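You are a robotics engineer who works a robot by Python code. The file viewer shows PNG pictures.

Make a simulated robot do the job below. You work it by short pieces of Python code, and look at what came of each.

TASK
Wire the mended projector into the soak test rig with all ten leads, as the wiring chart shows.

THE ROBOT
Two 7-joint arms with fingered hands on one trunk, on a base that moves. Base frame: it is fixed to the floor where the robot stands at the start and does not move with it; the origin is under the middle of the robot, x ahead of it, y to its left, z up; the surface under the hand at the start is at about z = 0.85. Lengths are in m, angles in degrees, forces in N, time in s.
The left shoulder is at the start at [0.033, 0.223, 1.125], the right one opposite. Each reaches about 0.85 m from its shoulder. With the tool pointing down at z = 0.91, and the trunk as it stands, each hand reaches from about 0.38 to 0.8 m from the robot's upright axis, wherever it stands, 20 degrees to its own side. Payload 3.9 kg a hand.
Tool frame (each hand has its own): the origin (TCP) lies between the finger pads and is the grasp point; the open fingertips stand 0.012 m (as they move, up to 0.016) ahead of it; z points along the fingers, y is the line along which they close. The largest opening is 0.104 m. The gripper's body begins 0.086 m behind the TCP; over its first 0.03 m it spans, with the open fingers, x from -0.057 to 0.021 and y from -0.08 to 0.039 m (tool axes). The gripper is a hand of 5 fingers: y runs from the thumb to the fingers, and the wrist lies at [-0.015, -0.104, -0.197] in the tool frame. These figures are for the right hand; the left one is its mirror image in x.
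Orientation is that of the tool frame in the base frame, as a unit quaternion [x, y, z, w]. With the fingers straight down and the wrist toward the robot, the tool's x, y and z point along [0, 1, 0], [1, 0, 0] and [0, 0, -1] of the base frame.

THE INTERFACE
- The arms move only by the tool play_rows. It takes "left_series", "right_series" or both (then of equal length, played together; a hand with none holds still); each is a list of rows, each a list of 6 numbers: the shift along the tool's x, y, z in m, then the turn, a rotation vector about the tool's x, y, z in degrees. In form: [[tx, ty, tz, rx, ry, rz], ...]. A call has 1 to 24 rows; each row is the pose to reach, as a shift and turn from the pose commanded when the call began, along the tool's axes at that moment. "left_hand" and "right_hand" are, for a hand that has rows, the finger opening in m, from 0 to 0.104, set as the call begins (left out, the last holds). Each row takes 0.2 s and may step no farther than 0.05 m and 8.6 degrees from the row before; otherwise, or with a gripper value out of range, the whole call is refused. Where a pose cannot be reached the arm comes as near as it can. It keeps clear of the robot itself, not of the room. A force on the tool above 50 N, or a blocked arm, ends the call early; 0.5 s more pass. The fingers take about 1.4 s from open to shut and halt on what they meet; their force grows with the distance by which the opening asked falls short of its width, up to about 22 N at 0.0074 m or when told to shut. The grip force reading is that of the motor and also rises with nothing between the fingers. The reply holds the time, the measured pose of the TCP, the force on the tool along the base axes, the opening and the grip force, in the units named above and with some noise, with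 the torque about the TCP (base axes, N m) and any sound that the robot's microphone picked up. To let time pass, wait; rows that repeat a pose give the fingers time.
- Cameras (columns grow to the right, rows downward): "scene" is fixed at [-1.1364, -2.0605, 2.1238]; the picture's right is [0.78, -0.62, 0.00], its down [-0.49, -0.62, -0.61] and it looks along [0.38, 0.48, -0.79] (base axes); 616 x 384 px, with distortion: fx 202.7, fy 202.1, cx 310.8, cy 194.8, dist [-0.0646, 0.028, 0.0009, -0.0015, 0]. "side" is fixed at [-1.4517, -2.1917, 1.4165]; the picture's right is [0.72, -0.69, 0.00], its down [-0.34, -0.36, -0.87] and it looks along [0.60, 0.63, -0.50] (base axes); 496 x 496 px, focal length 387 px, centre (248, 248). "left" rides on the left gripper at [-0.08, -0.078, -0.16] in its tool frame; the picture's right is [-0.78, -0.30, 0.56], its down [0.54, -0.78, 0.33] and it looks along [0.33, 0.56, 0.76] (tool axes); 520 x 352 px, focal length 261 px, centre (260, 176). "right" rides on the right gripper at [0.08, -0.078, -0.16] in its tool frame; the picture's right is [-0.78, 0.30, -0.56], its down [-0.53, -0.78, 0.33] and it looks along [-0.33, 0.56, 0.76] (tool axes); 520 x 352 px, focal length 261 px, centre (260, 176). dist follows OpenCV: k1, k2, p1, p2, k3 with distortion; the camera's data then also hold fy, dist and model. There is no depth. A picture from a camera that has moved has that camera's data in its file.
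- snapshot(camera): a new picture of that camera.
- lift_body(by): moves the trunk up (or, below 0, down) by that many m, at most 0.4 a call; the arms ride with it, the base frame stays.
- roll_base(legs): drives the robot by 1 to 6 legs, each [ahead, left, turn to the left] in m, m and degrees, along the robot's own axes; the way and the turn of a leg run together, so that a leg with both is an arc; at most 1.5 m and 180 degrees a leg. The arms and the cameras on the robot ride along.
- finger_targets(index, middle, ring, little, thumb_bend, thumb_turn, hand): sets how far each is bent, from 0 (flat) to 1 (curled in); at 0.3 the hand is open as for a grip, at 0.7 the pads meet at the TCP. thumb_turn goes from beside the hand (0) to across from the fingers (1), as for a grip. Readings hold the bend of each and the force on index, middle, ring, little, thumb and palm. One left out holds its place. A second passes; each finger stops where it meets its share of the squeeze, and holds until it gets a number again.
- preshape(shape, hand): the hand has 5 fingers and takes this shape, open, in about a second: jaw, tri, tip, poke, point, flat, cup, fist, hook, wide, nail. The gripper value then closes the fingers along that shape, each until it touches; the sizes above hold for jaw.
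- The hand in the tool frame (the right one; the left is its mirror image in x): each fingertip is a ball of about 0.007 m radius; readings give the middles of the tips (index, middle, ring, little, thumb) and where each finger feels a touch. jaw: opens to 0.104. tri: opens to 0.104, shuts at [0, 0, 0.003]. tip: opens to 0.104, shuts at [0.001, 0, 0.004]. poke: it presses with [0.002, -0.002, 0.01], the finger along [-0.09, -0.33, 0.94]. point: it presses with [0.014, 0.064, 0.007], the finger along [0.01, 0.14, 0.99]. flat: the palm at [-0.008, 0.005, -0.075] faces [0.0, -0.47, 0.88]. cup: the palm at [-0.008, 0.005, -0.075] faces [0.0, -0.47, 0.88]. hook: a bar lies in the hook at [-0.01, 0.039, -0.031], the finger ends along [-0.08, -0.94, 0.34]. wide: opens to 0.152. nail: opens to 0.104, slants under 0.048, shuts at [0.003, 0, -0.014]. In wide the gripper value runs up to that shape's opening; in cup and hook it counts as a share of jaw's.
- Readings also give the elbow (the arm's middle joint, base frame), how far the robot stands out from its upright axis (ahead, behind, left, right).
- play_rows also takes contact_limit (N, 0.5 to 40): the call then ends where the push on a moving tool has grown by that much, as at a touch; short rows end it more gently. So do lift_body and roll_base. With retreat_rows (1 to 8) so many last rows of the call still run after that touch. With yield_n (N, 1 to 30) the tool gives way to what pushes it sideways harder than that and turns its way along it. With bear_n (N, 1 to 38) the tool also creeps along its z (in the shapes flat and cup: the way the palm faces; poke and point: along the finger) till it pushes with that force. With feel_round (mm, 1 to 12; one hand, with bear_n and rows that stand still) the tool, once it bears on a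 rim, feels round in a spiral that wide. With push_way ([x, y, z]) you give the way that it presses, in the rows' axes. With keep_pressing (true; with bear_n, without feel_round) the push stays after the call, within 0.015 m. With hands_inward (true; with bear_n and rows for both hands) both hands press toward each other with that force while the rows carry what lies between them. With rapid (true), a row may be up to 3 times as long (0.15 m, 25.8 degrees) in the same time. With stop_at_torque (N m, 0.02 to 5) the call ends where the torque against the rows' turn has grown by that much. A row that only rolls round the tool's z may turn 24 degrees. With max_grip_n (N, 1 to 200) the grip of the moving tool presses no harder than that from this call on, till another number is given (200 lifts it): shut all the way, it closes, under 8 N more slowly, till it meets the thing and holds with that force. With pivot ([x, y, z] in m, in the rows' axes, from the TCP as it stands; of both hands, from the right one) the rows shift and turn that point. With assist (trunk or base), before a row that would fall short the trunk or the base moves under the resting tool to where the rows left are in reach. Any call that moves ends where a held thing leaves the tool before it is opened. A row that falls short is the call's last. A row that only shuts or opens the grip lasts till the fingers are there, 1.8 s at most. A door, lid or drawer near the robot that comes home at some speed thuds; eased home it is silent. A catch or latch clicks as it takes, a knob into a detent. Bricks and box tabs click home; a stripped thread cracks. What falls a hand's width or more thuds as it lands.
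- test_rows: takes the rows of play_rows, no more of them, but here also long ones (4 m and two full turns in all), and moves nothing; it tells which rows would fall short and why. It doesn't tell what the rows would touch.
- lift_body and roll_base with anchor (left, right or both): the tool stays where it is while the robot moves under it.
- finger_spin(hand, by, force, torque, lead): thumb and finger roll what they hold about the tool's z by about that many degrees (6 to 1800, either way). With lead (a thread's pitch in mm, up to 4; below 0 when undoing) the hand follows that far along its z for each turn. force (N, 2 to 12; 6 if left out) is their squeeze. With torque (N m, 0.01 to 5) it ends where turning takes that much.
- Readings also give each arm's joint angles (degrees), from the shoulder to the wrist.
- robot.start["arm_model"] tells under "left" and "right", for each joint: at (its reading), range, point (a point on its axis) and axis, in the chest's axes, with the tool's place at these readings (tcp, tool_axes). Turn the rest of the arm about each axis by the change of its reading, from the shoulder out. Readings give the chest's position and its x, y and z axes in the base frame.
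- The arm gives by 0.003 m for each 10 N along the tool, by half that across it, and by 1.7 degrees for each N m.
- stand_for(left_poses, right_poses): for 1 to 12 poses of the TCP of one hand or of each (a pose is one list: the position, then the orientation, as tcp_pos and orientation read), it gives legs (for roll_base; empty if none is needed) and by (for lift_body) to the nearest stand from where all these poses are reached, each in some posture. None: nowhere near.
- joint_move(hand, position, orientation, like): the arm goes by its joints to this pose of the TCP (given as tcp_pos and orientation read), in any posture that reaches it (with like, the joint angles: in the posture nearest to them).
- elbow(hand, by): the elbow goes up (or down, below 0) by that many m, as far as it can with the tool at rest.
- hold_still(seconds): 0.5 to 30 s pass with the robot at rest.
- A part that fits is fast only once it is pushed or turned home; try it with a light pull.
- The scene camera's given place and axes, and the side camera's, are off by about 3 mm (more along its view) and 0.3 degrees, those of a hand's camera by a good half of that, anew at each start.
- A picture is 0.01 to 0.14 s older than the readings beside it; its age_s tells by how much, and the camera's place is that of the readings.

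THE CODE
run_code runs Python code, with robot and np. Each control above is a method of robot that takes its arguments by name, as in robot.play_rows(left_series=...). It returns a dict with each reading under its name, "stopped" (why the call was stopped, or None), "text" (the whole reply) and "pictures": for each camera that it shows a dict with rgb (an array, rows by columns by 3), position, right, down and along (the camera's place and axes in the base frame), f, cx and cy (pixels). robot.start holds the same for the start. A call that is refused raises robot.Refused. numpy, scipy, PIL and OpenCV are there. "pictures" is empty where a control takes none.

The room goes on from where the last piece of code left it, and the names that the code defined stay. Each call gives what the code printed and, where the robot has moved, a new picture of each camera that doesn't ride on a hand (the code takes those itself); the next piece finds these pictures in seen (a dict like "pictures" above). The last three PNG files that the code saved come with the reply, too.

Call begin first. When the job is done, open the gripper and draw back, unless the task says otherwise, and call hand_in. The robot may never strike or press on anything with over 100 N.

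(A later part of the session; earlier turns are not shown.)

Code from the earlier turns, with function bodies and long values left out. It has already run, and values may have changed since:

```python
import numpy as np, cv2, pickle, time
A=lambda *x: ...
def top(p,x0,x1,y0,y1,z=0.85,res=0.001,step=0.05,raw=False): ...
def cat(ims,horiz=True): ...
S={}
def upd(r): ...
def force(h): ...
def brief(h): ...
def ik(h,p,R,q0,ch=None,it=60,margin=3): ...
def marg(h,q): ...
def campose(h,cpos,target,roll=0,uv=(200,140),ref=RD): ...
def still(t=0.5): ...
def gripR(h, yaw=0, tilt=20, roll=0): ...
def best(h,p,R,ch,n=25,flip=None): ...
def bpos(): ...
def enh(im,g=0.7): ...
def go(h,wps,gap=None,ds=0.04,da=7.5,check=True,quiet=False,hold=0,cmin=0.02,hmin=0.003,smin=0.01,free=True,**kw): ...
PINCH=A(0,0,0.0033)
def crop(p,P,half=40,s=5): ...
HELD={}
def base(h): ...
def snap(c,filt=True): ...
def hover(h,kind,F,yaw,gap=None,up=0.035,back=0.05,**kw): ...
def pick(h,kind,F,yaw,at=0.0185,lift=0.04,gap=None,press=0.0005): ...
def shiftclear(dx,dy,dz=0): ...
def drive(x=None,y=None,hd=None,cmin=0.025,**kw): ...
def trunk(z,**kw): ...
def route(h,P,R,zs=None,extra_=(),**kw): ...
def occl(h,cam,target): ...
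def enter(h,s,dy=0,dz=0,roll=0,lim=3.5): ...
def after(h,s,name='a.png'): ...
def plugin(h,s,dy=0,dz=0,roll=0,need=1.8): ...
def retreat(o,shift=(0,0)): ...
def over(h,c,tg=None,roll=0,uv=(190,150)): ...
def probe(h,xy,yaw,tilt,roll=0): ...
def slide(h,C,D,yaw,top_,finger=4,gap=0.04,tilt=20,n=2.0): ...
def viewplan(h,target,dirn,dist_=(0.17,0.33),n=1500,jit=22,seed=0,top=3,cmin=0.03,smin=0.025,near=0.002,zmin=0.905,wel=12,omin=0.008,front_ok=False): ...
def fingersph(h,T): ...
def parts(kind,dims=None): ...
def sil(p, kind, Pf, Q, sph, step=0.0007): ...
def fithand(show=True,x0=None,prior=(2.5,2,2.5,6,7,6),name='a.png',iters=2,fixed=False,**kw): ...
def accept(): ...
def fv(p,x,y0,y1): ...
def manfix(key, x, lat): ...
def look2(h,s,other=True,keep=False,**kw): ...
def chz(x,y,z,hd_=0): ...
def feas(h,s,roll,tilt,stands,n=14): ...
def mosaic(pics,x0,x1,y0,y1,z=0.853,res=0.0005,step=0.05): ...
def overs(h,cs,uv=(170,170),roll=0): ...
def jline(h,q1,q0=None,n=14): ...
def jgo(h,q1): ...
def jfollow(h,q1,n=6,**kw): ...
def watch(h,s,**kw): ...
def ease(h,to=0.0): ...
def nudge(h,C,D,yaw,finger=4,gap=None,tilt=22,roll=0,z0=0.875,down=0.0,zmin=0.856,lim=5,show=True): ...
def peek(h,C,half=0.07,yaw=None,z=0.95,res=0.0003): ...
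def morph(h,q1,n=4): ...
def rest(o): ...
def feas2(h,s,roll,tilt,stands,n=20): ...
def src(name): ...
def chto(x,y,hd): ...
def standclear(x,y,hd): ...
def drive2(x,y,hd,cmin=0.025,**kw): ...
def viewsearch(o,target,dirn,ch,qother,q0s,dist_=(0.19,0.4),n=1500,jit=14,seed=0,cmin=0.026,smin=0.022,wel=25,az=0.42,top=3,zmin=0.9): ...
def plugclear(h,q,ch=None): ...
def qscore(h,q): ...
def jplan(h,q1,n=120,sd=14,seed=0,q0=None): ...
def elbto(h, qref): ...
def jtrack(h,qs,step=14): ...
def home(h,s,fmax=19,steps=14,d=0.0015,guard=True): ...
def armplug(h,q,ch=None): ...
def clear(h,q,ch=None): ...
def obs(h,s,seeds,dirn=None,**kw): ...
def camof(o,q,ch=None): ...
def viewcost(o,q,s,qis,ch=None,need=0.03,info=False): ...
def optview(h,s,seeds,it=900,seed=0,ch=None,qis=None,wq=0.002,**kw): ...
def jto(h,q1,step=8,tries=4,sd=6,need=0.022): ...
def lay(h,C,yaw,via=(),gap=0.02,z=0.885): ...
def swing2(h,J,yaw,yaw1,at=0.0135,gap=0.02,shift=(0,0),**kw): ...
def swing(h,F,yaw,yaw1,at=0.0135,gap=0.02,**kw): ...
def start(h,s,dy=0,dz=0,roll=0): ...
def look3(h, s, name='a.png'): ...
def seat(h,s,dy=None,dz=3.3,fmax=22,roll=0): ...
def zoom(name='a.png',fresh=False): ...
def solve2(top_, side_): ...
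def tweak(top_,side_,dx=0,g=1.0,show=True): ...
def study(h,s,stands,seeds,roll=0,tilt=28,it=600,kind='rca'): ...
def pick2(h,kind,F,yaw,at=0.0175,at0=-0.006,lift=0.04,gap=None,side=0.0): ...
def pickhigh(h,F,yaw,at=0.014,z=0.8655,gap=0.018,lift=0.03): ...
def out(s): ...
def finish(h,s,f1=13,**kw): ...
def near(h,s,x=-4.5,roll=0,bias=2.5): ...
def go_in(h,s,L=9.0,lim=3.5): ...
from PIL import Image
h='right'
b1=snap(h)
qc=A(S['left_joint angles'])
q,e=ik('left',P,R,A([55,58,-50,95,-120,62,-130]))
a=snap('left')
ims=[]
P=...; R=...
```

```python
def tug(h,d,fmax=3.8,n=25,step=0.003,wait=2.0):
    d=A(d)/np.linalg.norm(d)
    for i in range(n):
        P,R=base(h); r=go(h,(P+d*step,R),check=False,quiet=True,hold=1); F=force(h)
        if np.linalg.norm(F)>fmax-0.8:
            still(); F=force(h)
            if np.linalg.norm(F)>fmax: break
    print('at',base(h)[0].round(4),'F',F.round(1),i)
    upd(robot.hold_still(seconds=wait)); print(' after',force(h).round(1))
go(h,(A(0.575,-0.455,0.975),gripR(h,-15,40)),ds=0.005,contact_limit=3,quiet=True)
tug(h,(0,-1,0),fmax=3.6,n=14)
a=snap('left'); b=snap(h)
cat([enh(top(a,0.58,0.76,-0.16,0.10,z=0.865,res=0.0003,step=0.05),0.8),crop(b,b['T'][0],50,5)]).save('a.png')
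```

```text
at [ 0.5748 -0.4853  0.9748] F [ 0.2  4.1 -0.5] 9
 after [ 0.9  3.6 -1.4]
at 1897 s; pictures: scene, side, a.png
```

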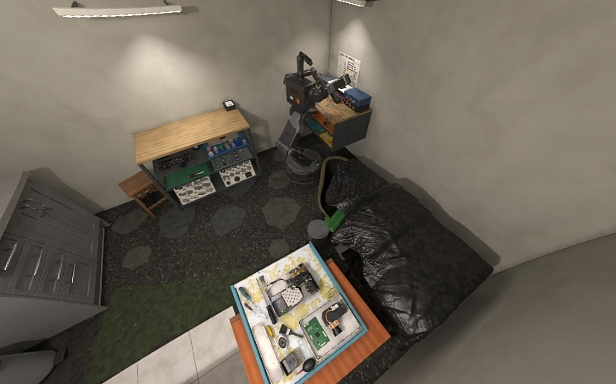

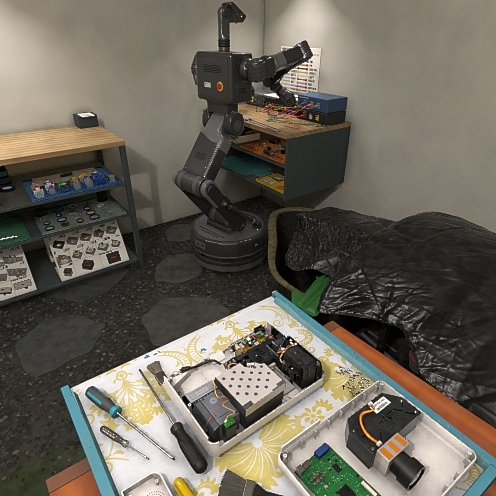

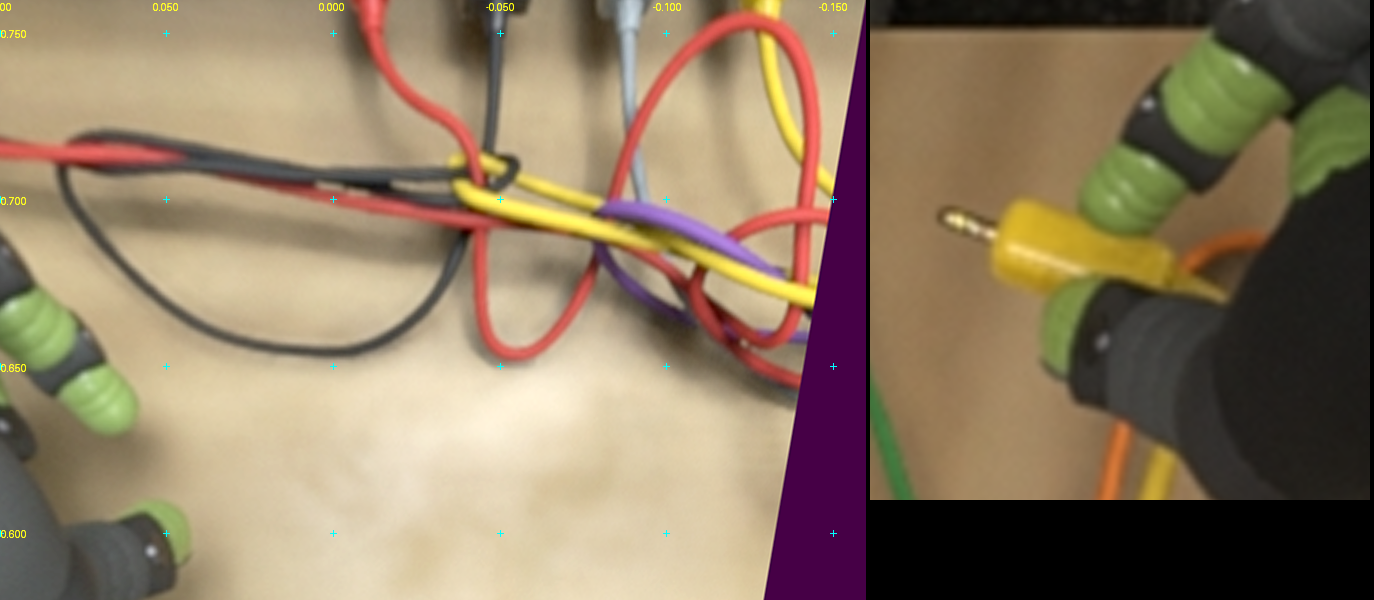

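```python
for k in range(4):
    P,R=base(h); go(h,[(P+A(0,0.045,0),R),(P+A(0,0.006,0),R)],ds=0.012,check=False,quiet=True)
    tug(h,(0,-1,0),fmax=4.0,n=12,wait=0.5)
a=snap('left'); b=snap(h)
cat([enh(top(a,0.58,0.76,-0.16,0.10,z=0.865,res=0.0003,step=0.05),0.8),crop(b,b['T'][0],50,5)]).save('a.png')
```

```text
at [ 0.5747 -0.4883  0.9748] F [ 0.3  3.9 -1. ] 2
 after [ 1.7  3.6 -0.6]
at [ 0.5747 -0.4853  0.9748] F [ 0.5  4.2 -0.3] 0
 after [ 0.8  4.1 -1. ]
at [ 0.5747 -0.4823  0.9747] F [ 0.8  4.1 -1.7] 0
 after [-0.5 -0.8  0. ]
  >> heard: thud | stopped in row 1 (right hand): the held thing left the tool; the commanded pose is now the measured one
right tcp [ 0.5743 -0.4847  0.9748] F [-0.9  0.8  0.2] gap 0.0037 gf 22.1 ff [0.1, 0.0, 0.0, 0.1, 0.0, 0.0] elb [ 0.48 -0.6   1.28] q [106.9, 10.9, -124.1, 106.5, -96.1, 107.0, 39.6] stop: stopped in row 1 (right hand): the held thing left the tool; the commanded pose is now the measured one
at [ 0.5739 -0.52    0.9752] F [ 0.  -0.1  0.7] 11
 after [-0.3 -0.4 -0.6]
at 1920 s; pictures: scene, side, a.png
```

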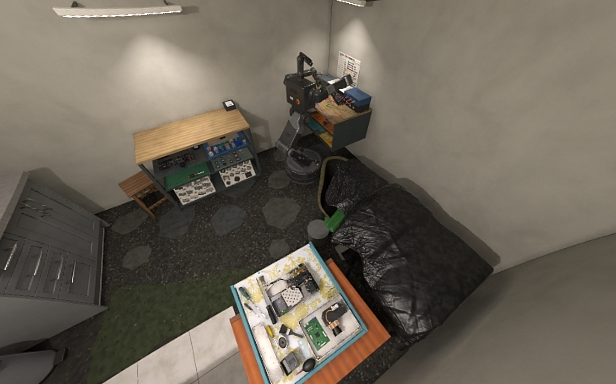

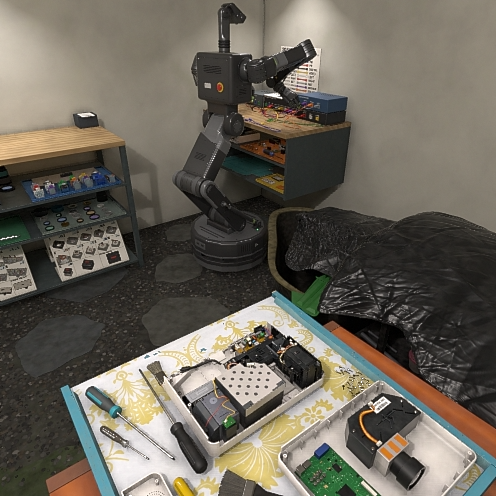

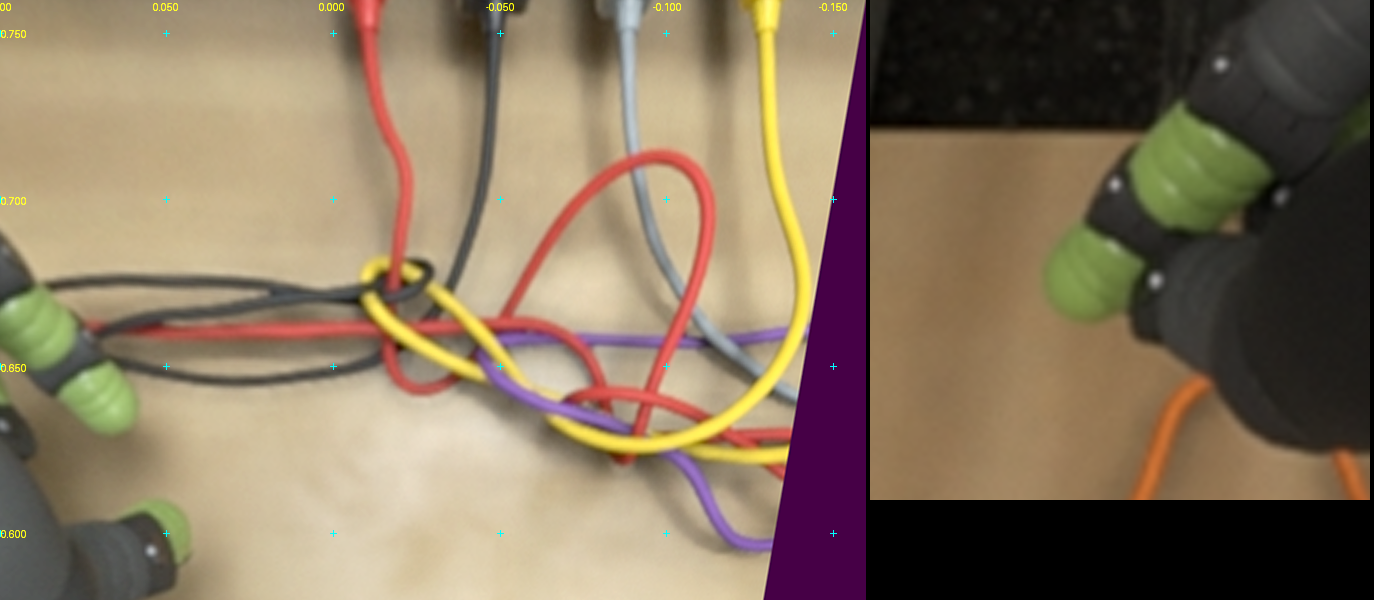

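```python
HELD.pop('right',None)
go('right',(A(0.54,-0.48,1.0),gripR('right',20,30)),gap=0.02,quiet=True)
pr=overs('right',[(0.56,-0.46,1.14),(0.54,-0.32,1.14)])
a=snap('left')
mosaic(pr+[a],0.38,0.80,-0.62,0.10,res=0.0005).save('a.png')
```

```text
at 1928 s; pictures: scene, side, a.png
```

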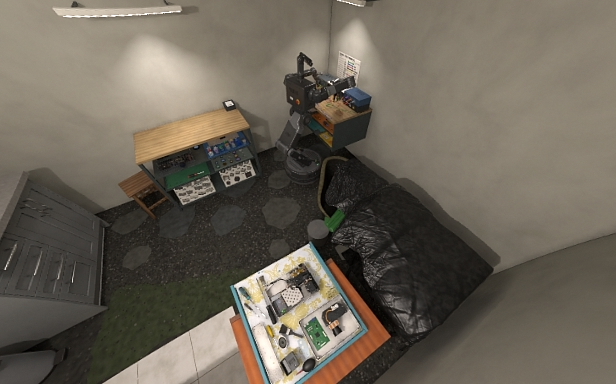

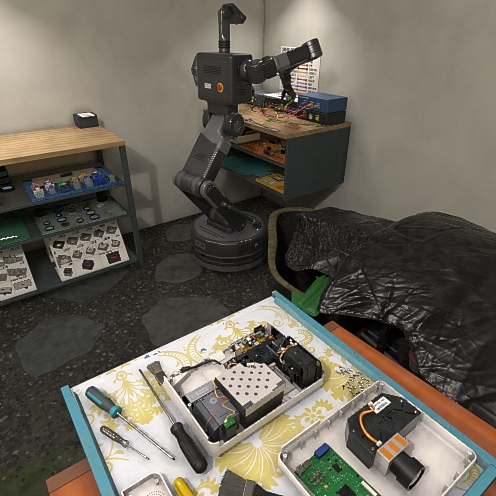

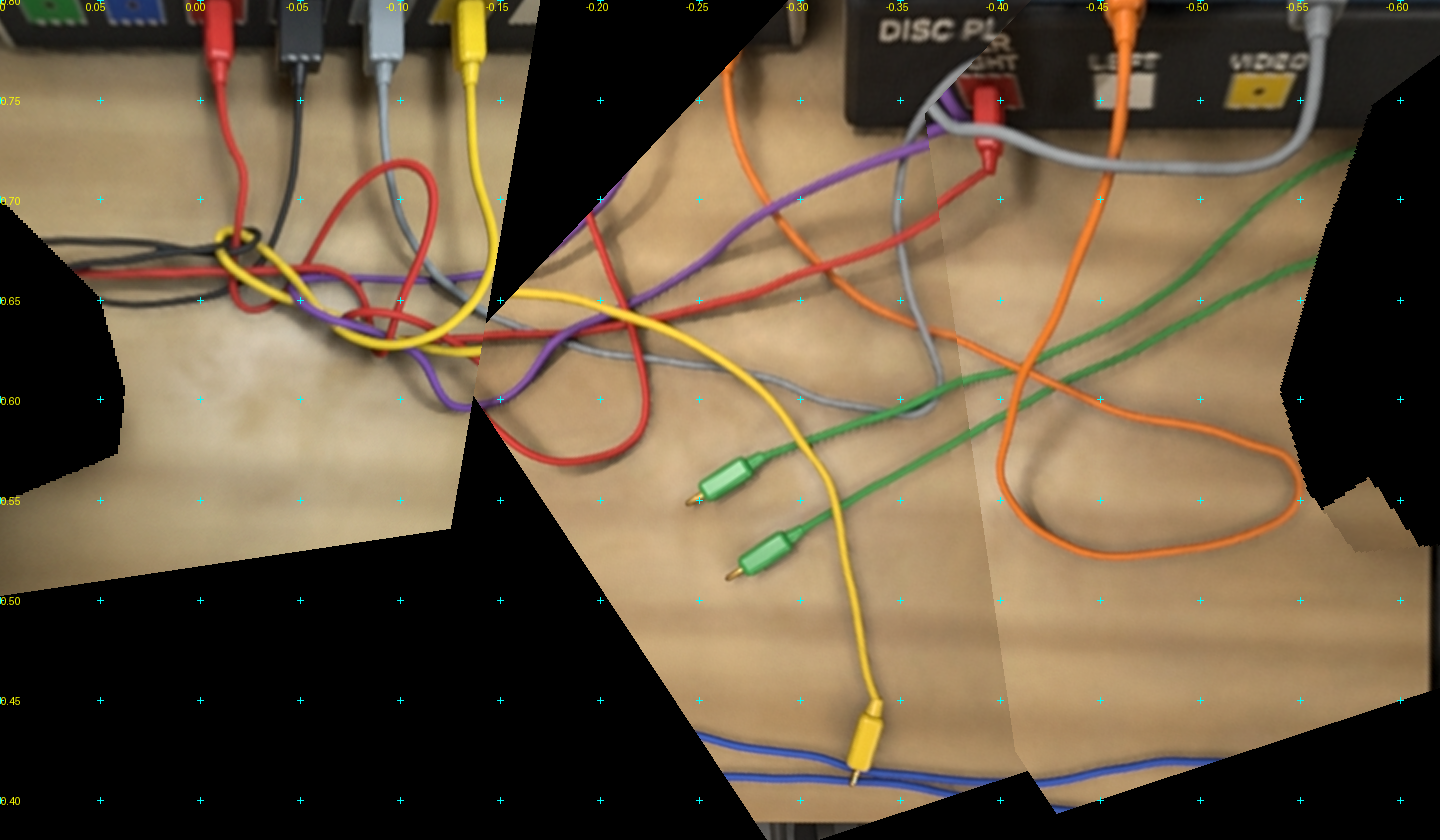

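```python
pr=overs('right',[(0.45,-0.50,1.14)])
enh(top(pr[0],0.36,0.60,-0.64,-0.25,z=0.853,res=0.0003,step=0.05),0.8).save('a.png')
P,R=base('left'); go('left',(A(0.50,0.12,1.05),R),quiet=True); brief('left')
```

```text
left tcp [0.4991 0.1202 1.0525] F [-0.1  0.1  0.9] gap 0.0177 gf 0.1 ff [0.0, 0.0, 0.0, 0.0, 0.0, 0.0] elb [0.13 0.15 1.17] q [65.9, 73.5, -47.1, 93.4, -102.1, 82.3, -144.5] stop: None
at 1932 s; pictures: scene, side, a.png
```

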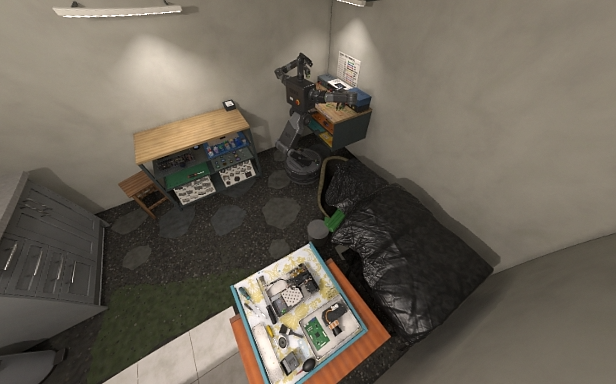

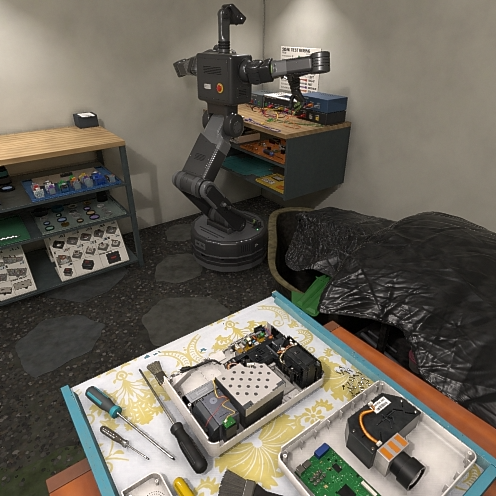

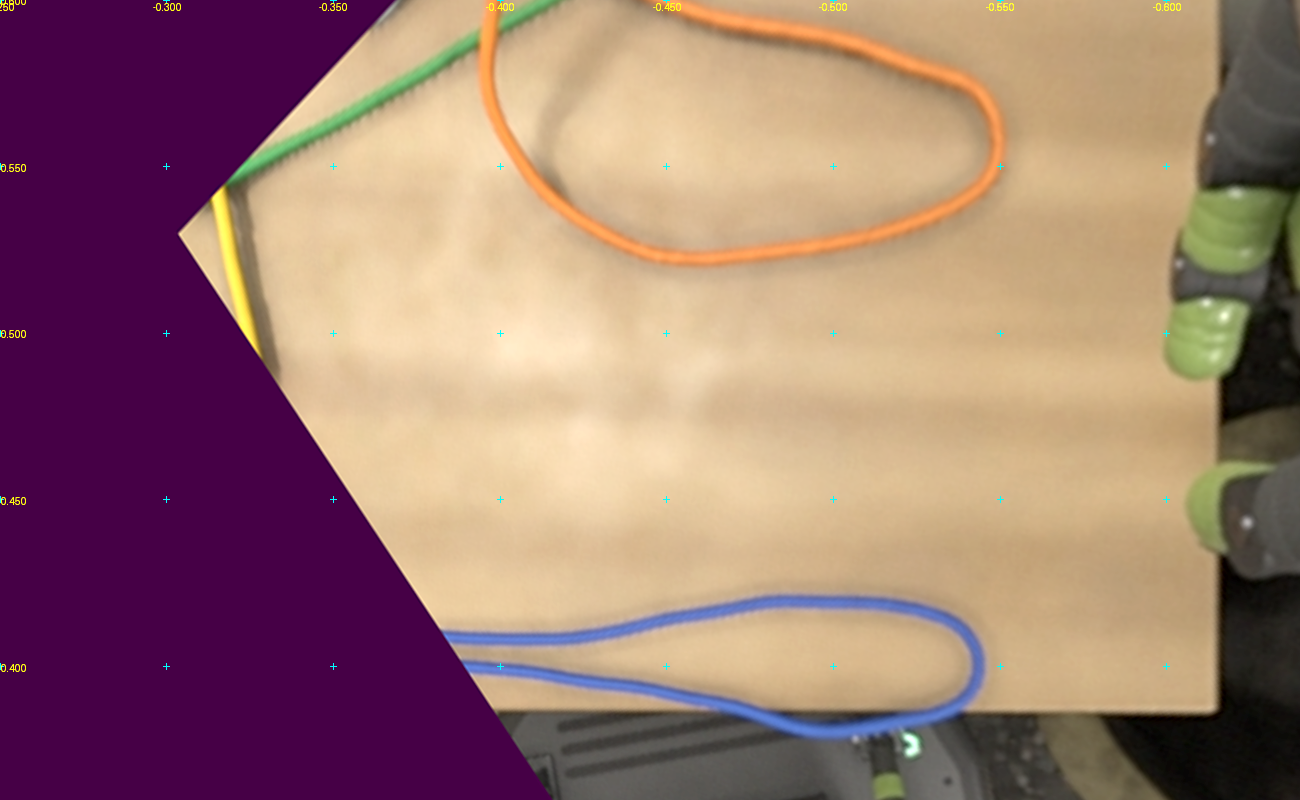

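```python
h='right'
go(h,(A(0.56,-0.25,1.02),gripR(h,60,25)),quiet=True)
K0=A(0.675,-0.02,0.86)
ims=[]
go(h,(A(0.60,-0.07,0.96),gripR(h,80,20)),quiet=True)
for P,yw,tl in [((0.615,-0.045,0.905),75,20),((0.63,-0.07,0.93),95,35)]:
    go(h,(A(P),gripR(h,yw,tl)),quiet=True,contact_limit=3); still(); b=snap(h); ims.append(b); print(b['position'].round(3),np.linalg.norm(b['position']-K0))
cat([enh(top(b,0.63,0.73,-0.075,0.035,z=0.86,res=0.00015,step=0.02),0.8) for b in ims]).save('a.png')
Image.fromarray(ims[0]['rgb']).resize((1040,704)).save('b.png')
```

```text
NOT MOVED: right hand would fall short: row 1, 2 (row 1: joint 2 at its end (1 is at the shoulder); short by 0.009 m and 1.0 degrees; no clear posture reaches the last pose from here; it does with the base 0.071 m ahead and 0.071 to the left; it does with the tool turned by [14.0, -6.0, 0.0] degrees about the base axes; with assist the robot looks for a place from which the rows are in reach)
Traceback (most recent call last):
  File "code293", line 8, in <module>
    go(h,(A(P),gripR(h,yw,tl)),quiet=True,contact_limit=3); still(); b=snap(h); ims.append(b); print(b['position'].round(3),np.linalg.norm(b['position']-K0))
    ~~^^^^^^^^^^^^^^^^^^^^^^^^^^^^^^^^^^^^^^^^^^^^^^^^^^^^
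RuntimeError: unreachable
at 1936 s; pictures: scene, side
```

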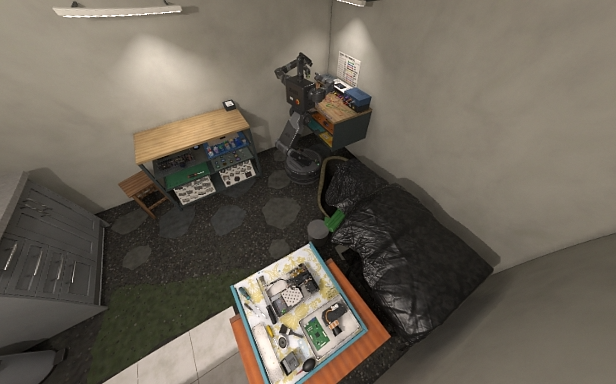

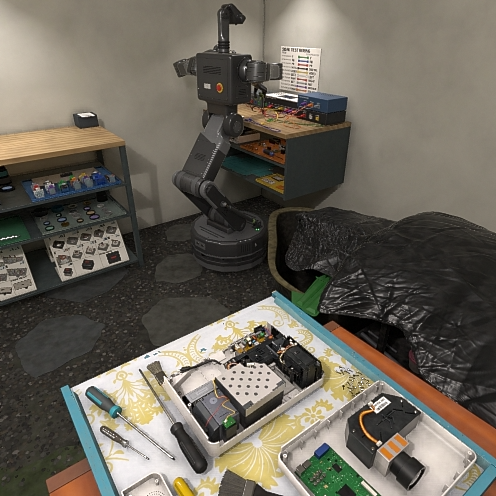

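```python
go('right',(A(0.57,-0.38,1.02),gripR('right',60,25)),quiet=True)
go('left',(A(0.52,-0.04,1.03),gripR('left',-50,20)))
drive2(0.125,-0.25,10); print(bpos()); brief('left'); brief('right')
```

```text
left tcp [ 0.5202 -0.0401  1.0303] F [-0.3  0.7  0.4] gap 0.0177 gf 0.1 ff [0.1, 0.0, 0.1, 0.1, 0.1, 0.1] elb [0.16 0.14 1.14] q [59.6, 67.3, -50.9, 125.0, -129.2, 81.4, -92.4] stop: None
   left clear -0.003 tcp [0.538 0.106 1.031] elb [0.18 0.29 1.14]
   right clear 0.129 tcp [ 0.585 -0.233  1.022] elb [ 0.49 -0.56  1.21]
Traceback (most recent call last):
  File "code294", line 4, in <module>
    drive2(0.125,-0.25,10); print(bpos()); brief('left'); brief('right')
    ~~~~~~^^^^^^^^^^^^^^^^
RuntimeError: stand clearance
at 1940 s; pictures: scene, side
```

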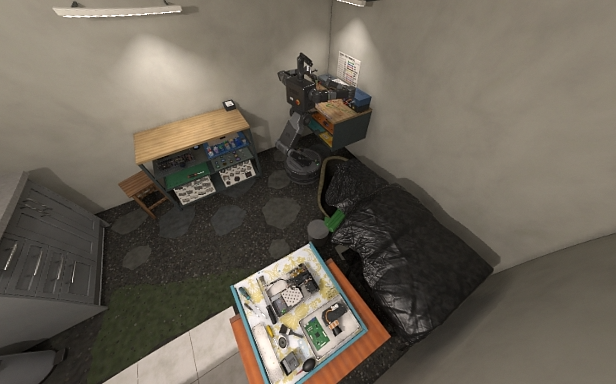

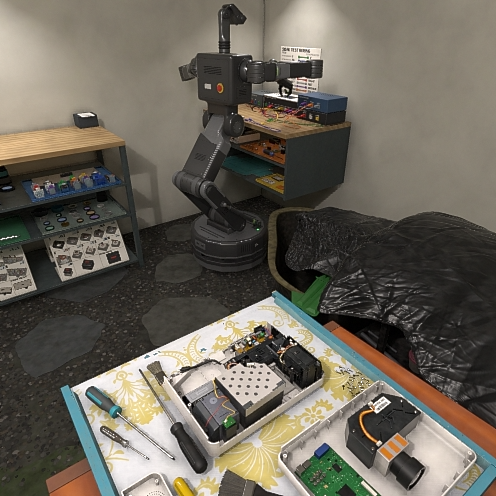

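```python
drive2(0.19,-0.335,14); print(bpos()); brief('left'); brief('right')
```

```text
left clear 0.080 tcp [0.577 0.049 1.031] elb [0.2  0.2  1.14]
   right clear 0.063 tcp [ 0.648 -0.286  1.022] elb [ 0.58 -0.62  1.21]
base [ 0.1931 -0.3374 13.95  ] None [0.504, 0.358, 0.597, 0.434]
[ 0.1931 -0.3374 13.95  ]
left tcp [0.5774 0.0491 1.0299] F [ 0.9 -1.2 -0.3] gap 0.0177 gf 0.1 ff [0.0, 0.0, 0.0, 0.1, 0.0, 0.0] elb [0.21 0.2  1.14] q [59.5, 67.5, -50.9, 125.0, -129.1, 81.1, -92.5] stop: None
right tcp [ 0.6494 -0.2865  1.0208] F [ 0.  -0.4  1.3] gap 0.0218 gf 0.1 ff [0.0, 0.0, 0.0, 0.1, 0.0, 0.1] elb [ 0.58 -0.62  1.21] q [92.6, 30.9, -92.8, 124.0, -133.0, 97.8, -40.5] stop: None
at 1942 s; pictures: scene, side
```

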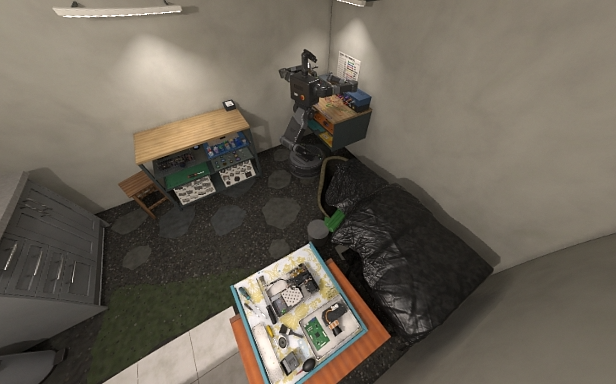

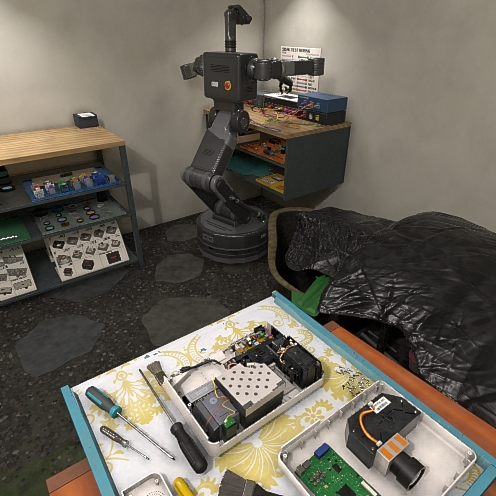

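```python
go('left',(A(0.60,0.17,1.03),gripR('left',-30,20)),quiet=True)
h='right'; ims=[]
go(h,(A(0.60,-0.09,0.97),gripR(h,80,22)),quiet=True)
for P,yw,tl in [((0.62,-0.04,0.90),75,20),((0.615,-0.02,0.885),80,45)]:
    try:
        go(h,(A(P),gripR(h,yw,tl)),quiet=True,contact_limit=3); still(); b=snap(h); ims.append(b); print(b['position'].round(3),np.linalg.norm(b['position']-K0))
    except RuntimeError as e: print(e)
cat([enh(top(b,0.63,0.73,-0.075,0.035,z=0.86,res=0.00015,step=0.02),0.8) for b in ims]).save('a.png')
Image.fromarray(ims[0]['rgb']).resize((1040,704)).save('b.png')
```

```text
[0.55  0.    1.078] 0.2524852217286832
[ 0.528 -0.061  1.056] 0.24829513836884481
at 1952 s; pictures: scene, side, a.png, b.png
```

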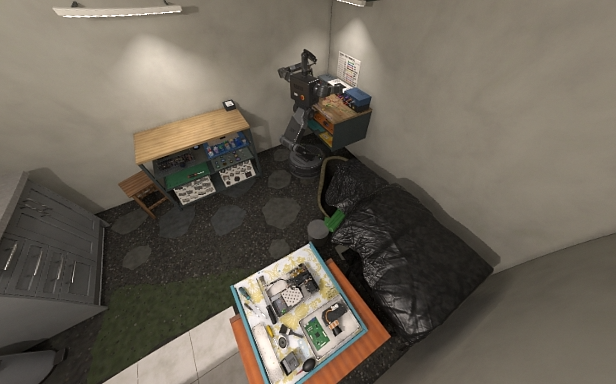

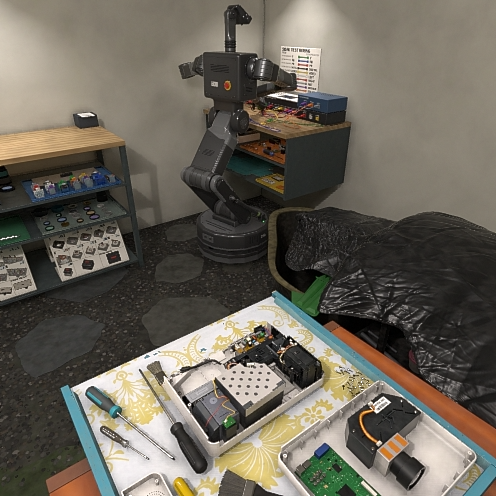

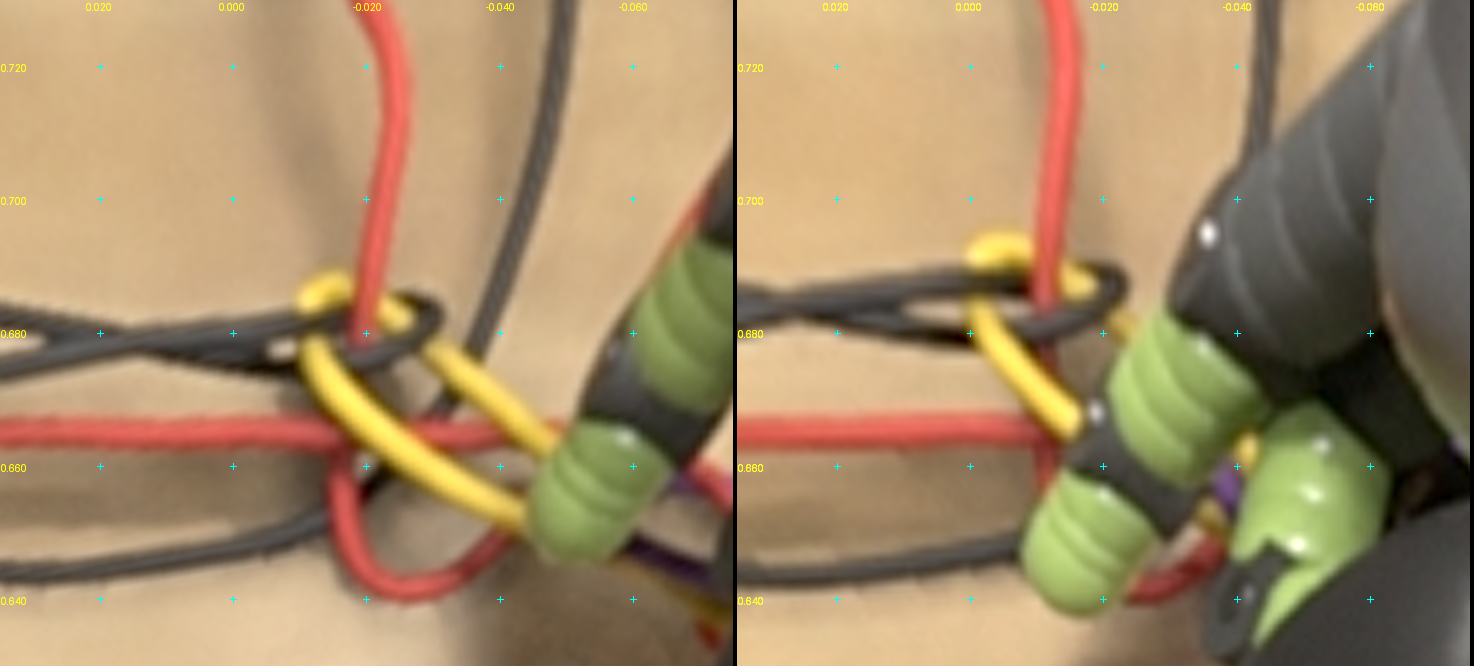

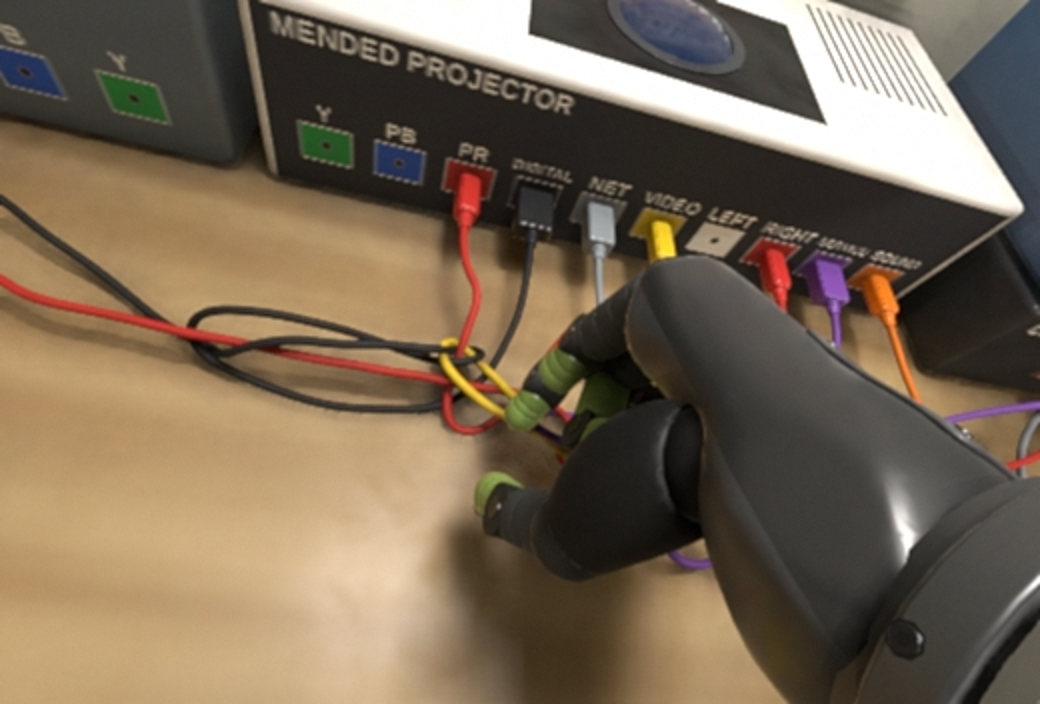

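```python
v1,v2=ims
go('right',[(A(0.60,-0.04,0.93),gripR('right',80,40)),(A(0.56,-0.20,0.95),gripR('right',80,30))],quiet=True)
P,R=campose('left',(0.70,0.02,1.13),(0.67,0.01,0.87),roll=-30,uv=(170,150)); print(P.round(3))
go('left',(P,R)); still(); v3=snap('left'); print(v3['position'].round(3))
cat([enh(top(b,0.62,0.71,-0.065,0.13,z=0.875,res=0.00025,step=0.02),0.8) for b in (v1,v3)]).save('a.png')
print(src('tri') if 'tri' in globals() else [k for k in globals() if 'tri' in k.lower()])
```

```text
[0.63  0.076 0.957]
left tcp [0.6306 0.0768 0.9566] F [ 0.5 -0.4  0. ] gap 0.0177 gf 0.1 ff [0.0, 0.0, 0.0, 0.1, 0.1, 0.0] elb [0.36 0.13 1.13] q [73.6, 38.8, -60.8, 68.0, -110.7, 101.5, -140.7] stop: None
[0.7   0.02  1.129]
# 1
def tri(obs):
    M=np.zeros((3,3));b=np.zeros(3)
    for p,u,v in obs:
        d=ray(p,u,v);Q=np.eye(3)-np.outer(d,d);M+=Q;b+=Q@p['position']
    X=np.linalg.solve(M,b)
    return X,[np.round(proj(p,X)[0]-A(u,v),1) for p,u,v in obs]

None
at 1957 s; pictures: scene, side, a.png
```

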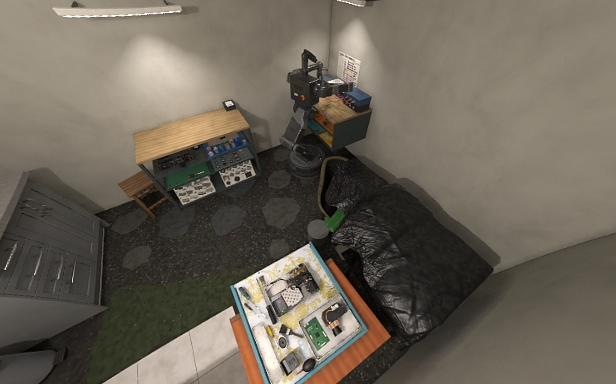

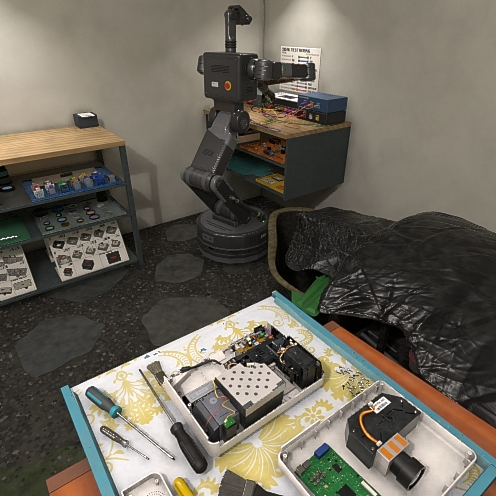

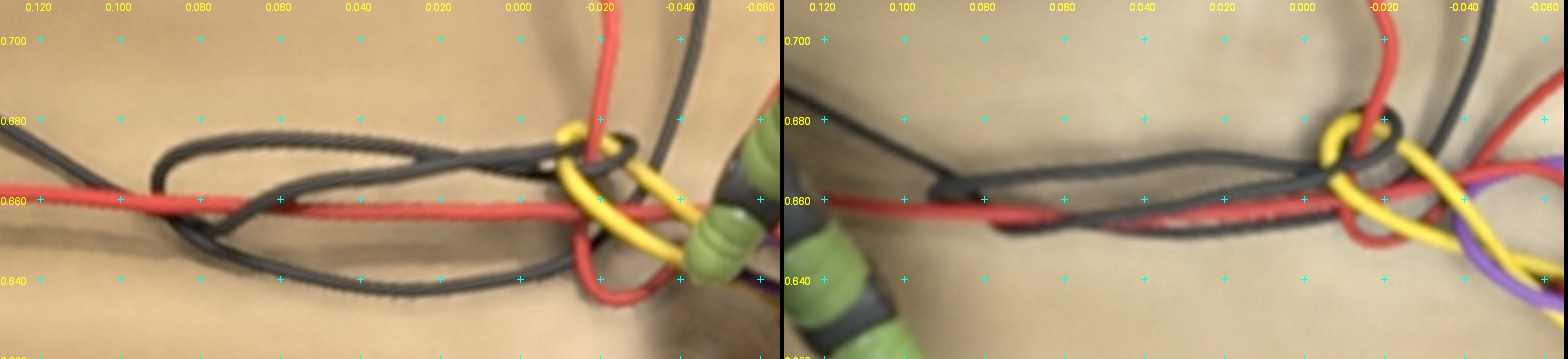

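```python
h='left'; print(PINCH)
R=gripR(h,-90,12); P=A(0.665,0.018,0.92)
go(h,(P,R),gap=0.03); still()
go(h,(A(0.665,0.018,0.871),R),ds=0.004,contact_limit=2.5); still()
a=snap('left'); b=snap('right')
cat([enh(crop(a,A(0.67,-0.005,0.875),70,5),0.8),enh(crop(b,A(0.67,-0.005,0.875),50,7),0.8)]).save('a.png')
```

```text
[0.     0.     0.0033]
left tcp [0.6632 0.0179 0.9184] F [ 0.1 -0.6 -0.8] gap 0.028 gf 0.0 ff [0.0, 0.0, 0.0, 0.0, 0.0, 0.1] elb [0.27 0.17 1.08] q [54.9, 51.2, -54.6, 95.4, -116.1, 58.8, -153.1] stop: None
left tcp [0.6657 0.0176 0.8709] F [ 0.3  0.1 -0.3] gap 0.028 gf 0.1 ff [0.1, 0.1, 0.0, 0.0, 0.0, 0.0] elb [0.27 0.16 1.06] q [50.9, 49.7, -56.3, 92.0, -118.6, 53.0, -154.3] stop: None
at 1963 s; pictures: scene, side, a.png
```

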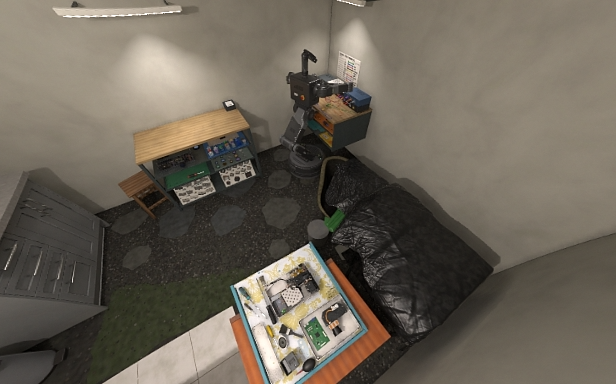

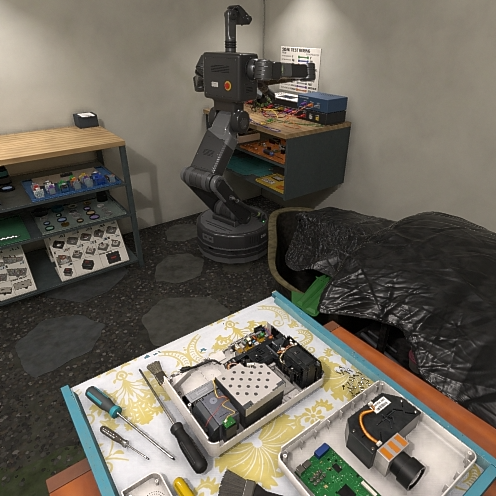

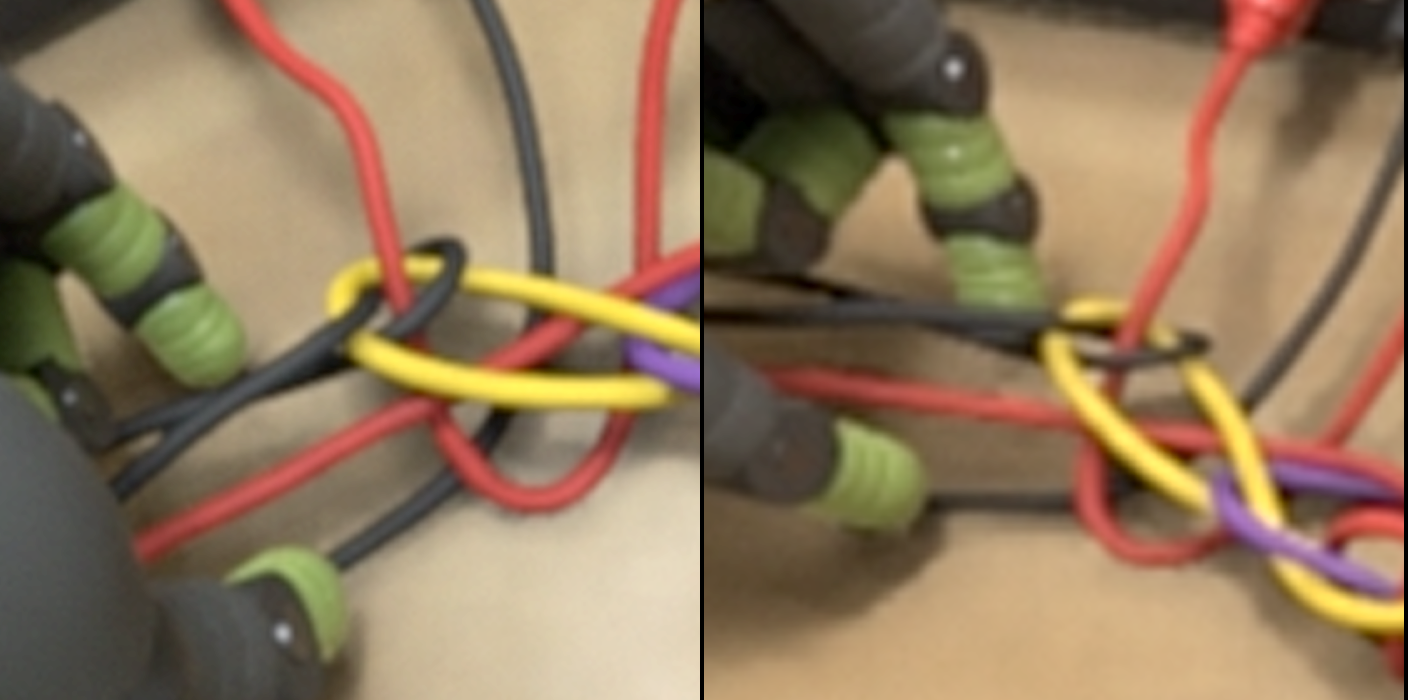

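```python
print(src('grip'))
go(h,(A(0.665,0.018,0.8665),R),ds=0.002,contact_limit=2,quiet=True)
go(h,(None,None),gap=0.002,hold=2,check=False); still(); brief(h)
def kv():
    a=snap('left'); b=snap('right'); c=base('left')[0]+A(0.003,-0.02,0.005)
    return cat([enh(crop(a,c,70,5),0.8),enh(crop(b,c,50,7),0.8)])
kv().save('a.png')
```

```text
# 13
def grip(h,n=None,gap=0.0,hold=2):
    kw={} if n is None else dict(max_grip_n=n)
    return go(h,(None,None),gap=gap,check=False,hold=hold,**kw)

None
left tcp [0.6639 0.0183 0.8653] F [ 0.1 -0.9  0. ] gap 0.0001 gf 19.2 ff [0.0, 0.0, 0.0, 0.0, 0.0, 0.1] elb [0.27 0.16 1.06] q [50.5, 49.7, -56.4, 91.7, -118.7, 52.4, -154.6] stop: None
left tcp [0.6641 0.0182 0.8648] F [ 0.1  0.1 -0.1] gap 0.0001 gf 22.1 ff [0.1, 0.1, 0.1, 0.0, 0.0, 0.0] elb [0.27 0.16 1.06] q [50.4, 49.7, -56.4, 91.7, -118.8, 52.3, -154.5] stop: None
at 1967 s; pictures: scene, side, a.png
```

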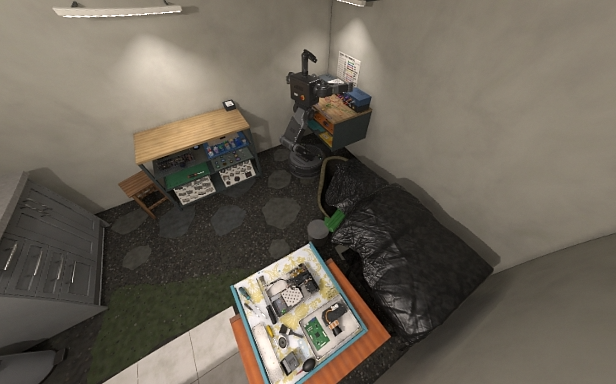

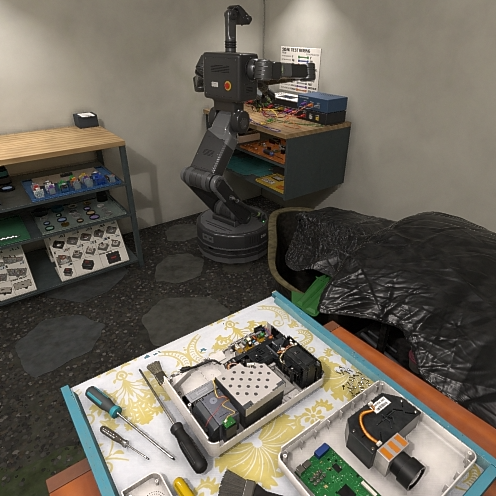

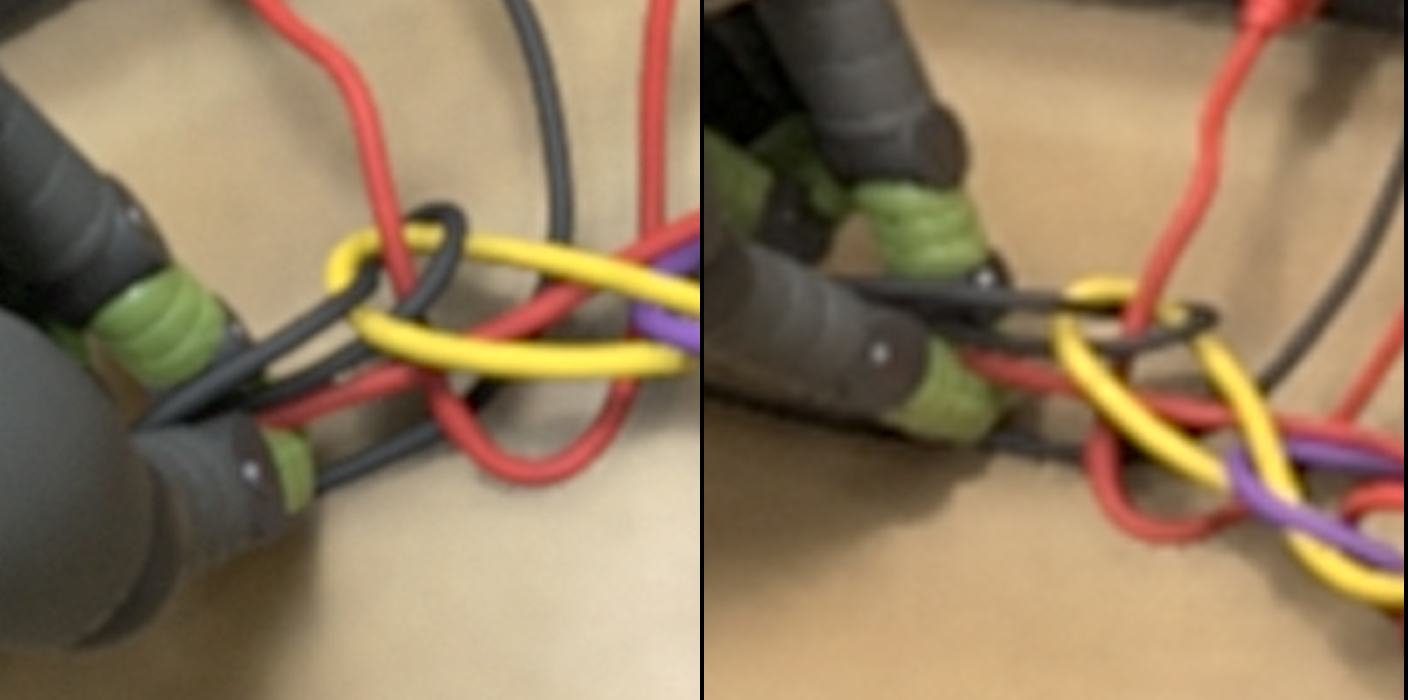

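```python
go(h,(A(0.667,0.012,0.882),R),ds=0.003,contact_limit=3,quiet=True,check=False)
def push(h,d,n,step=0.004,fmax=5):
    d=A(d)/np.linalg.norm(d); Fs=[]
    for i in range(n):
        P,R=base(h); r=go(h,(P+d*step,R),check=False,quiet=True,hold=2,free=False); F=force(h); Fs.append(round(float(-F@d),1))
        if np.linalg.norm(F)>fmax or r['stopped']: break
    print('at',base(h)[0].round(4),'F',F.round(1),Fs)
push(h,(0,-1,0.1),12,fmax=4.5); kv().save('a.png')
```

```text
>> stopped in row 6 (left hand): the force on the tool changed by as much as was asked; the commanded pose now lies on the row's line, as far along as the tool got
left tcp [0.6665 0.0131 0.8785] F [-0.   0.1 -0.4] gap 0.0001 gf 22.4 ff [0.0, 0.0, 0.1, 0.1, 0.0, 0.0] elb [0.27 0.16 1.06] q [51.6, 49.6, -56.2, 92.8, -118.9, 54.0, -153.3] stop: stopped in row 6 (left hand): the force on the tool changed by as much as was asked; the commanded pose now lies on the row's line, as far along as the tool got
at [ 0.6665 -0.0148  0.8813] F [1.6 4.2 0.6] [0.9, 0.4, 1.2, 2.0, 1.7, 3.5, 4.1]
at 1974 s; pictures: scene, side, a.png
```

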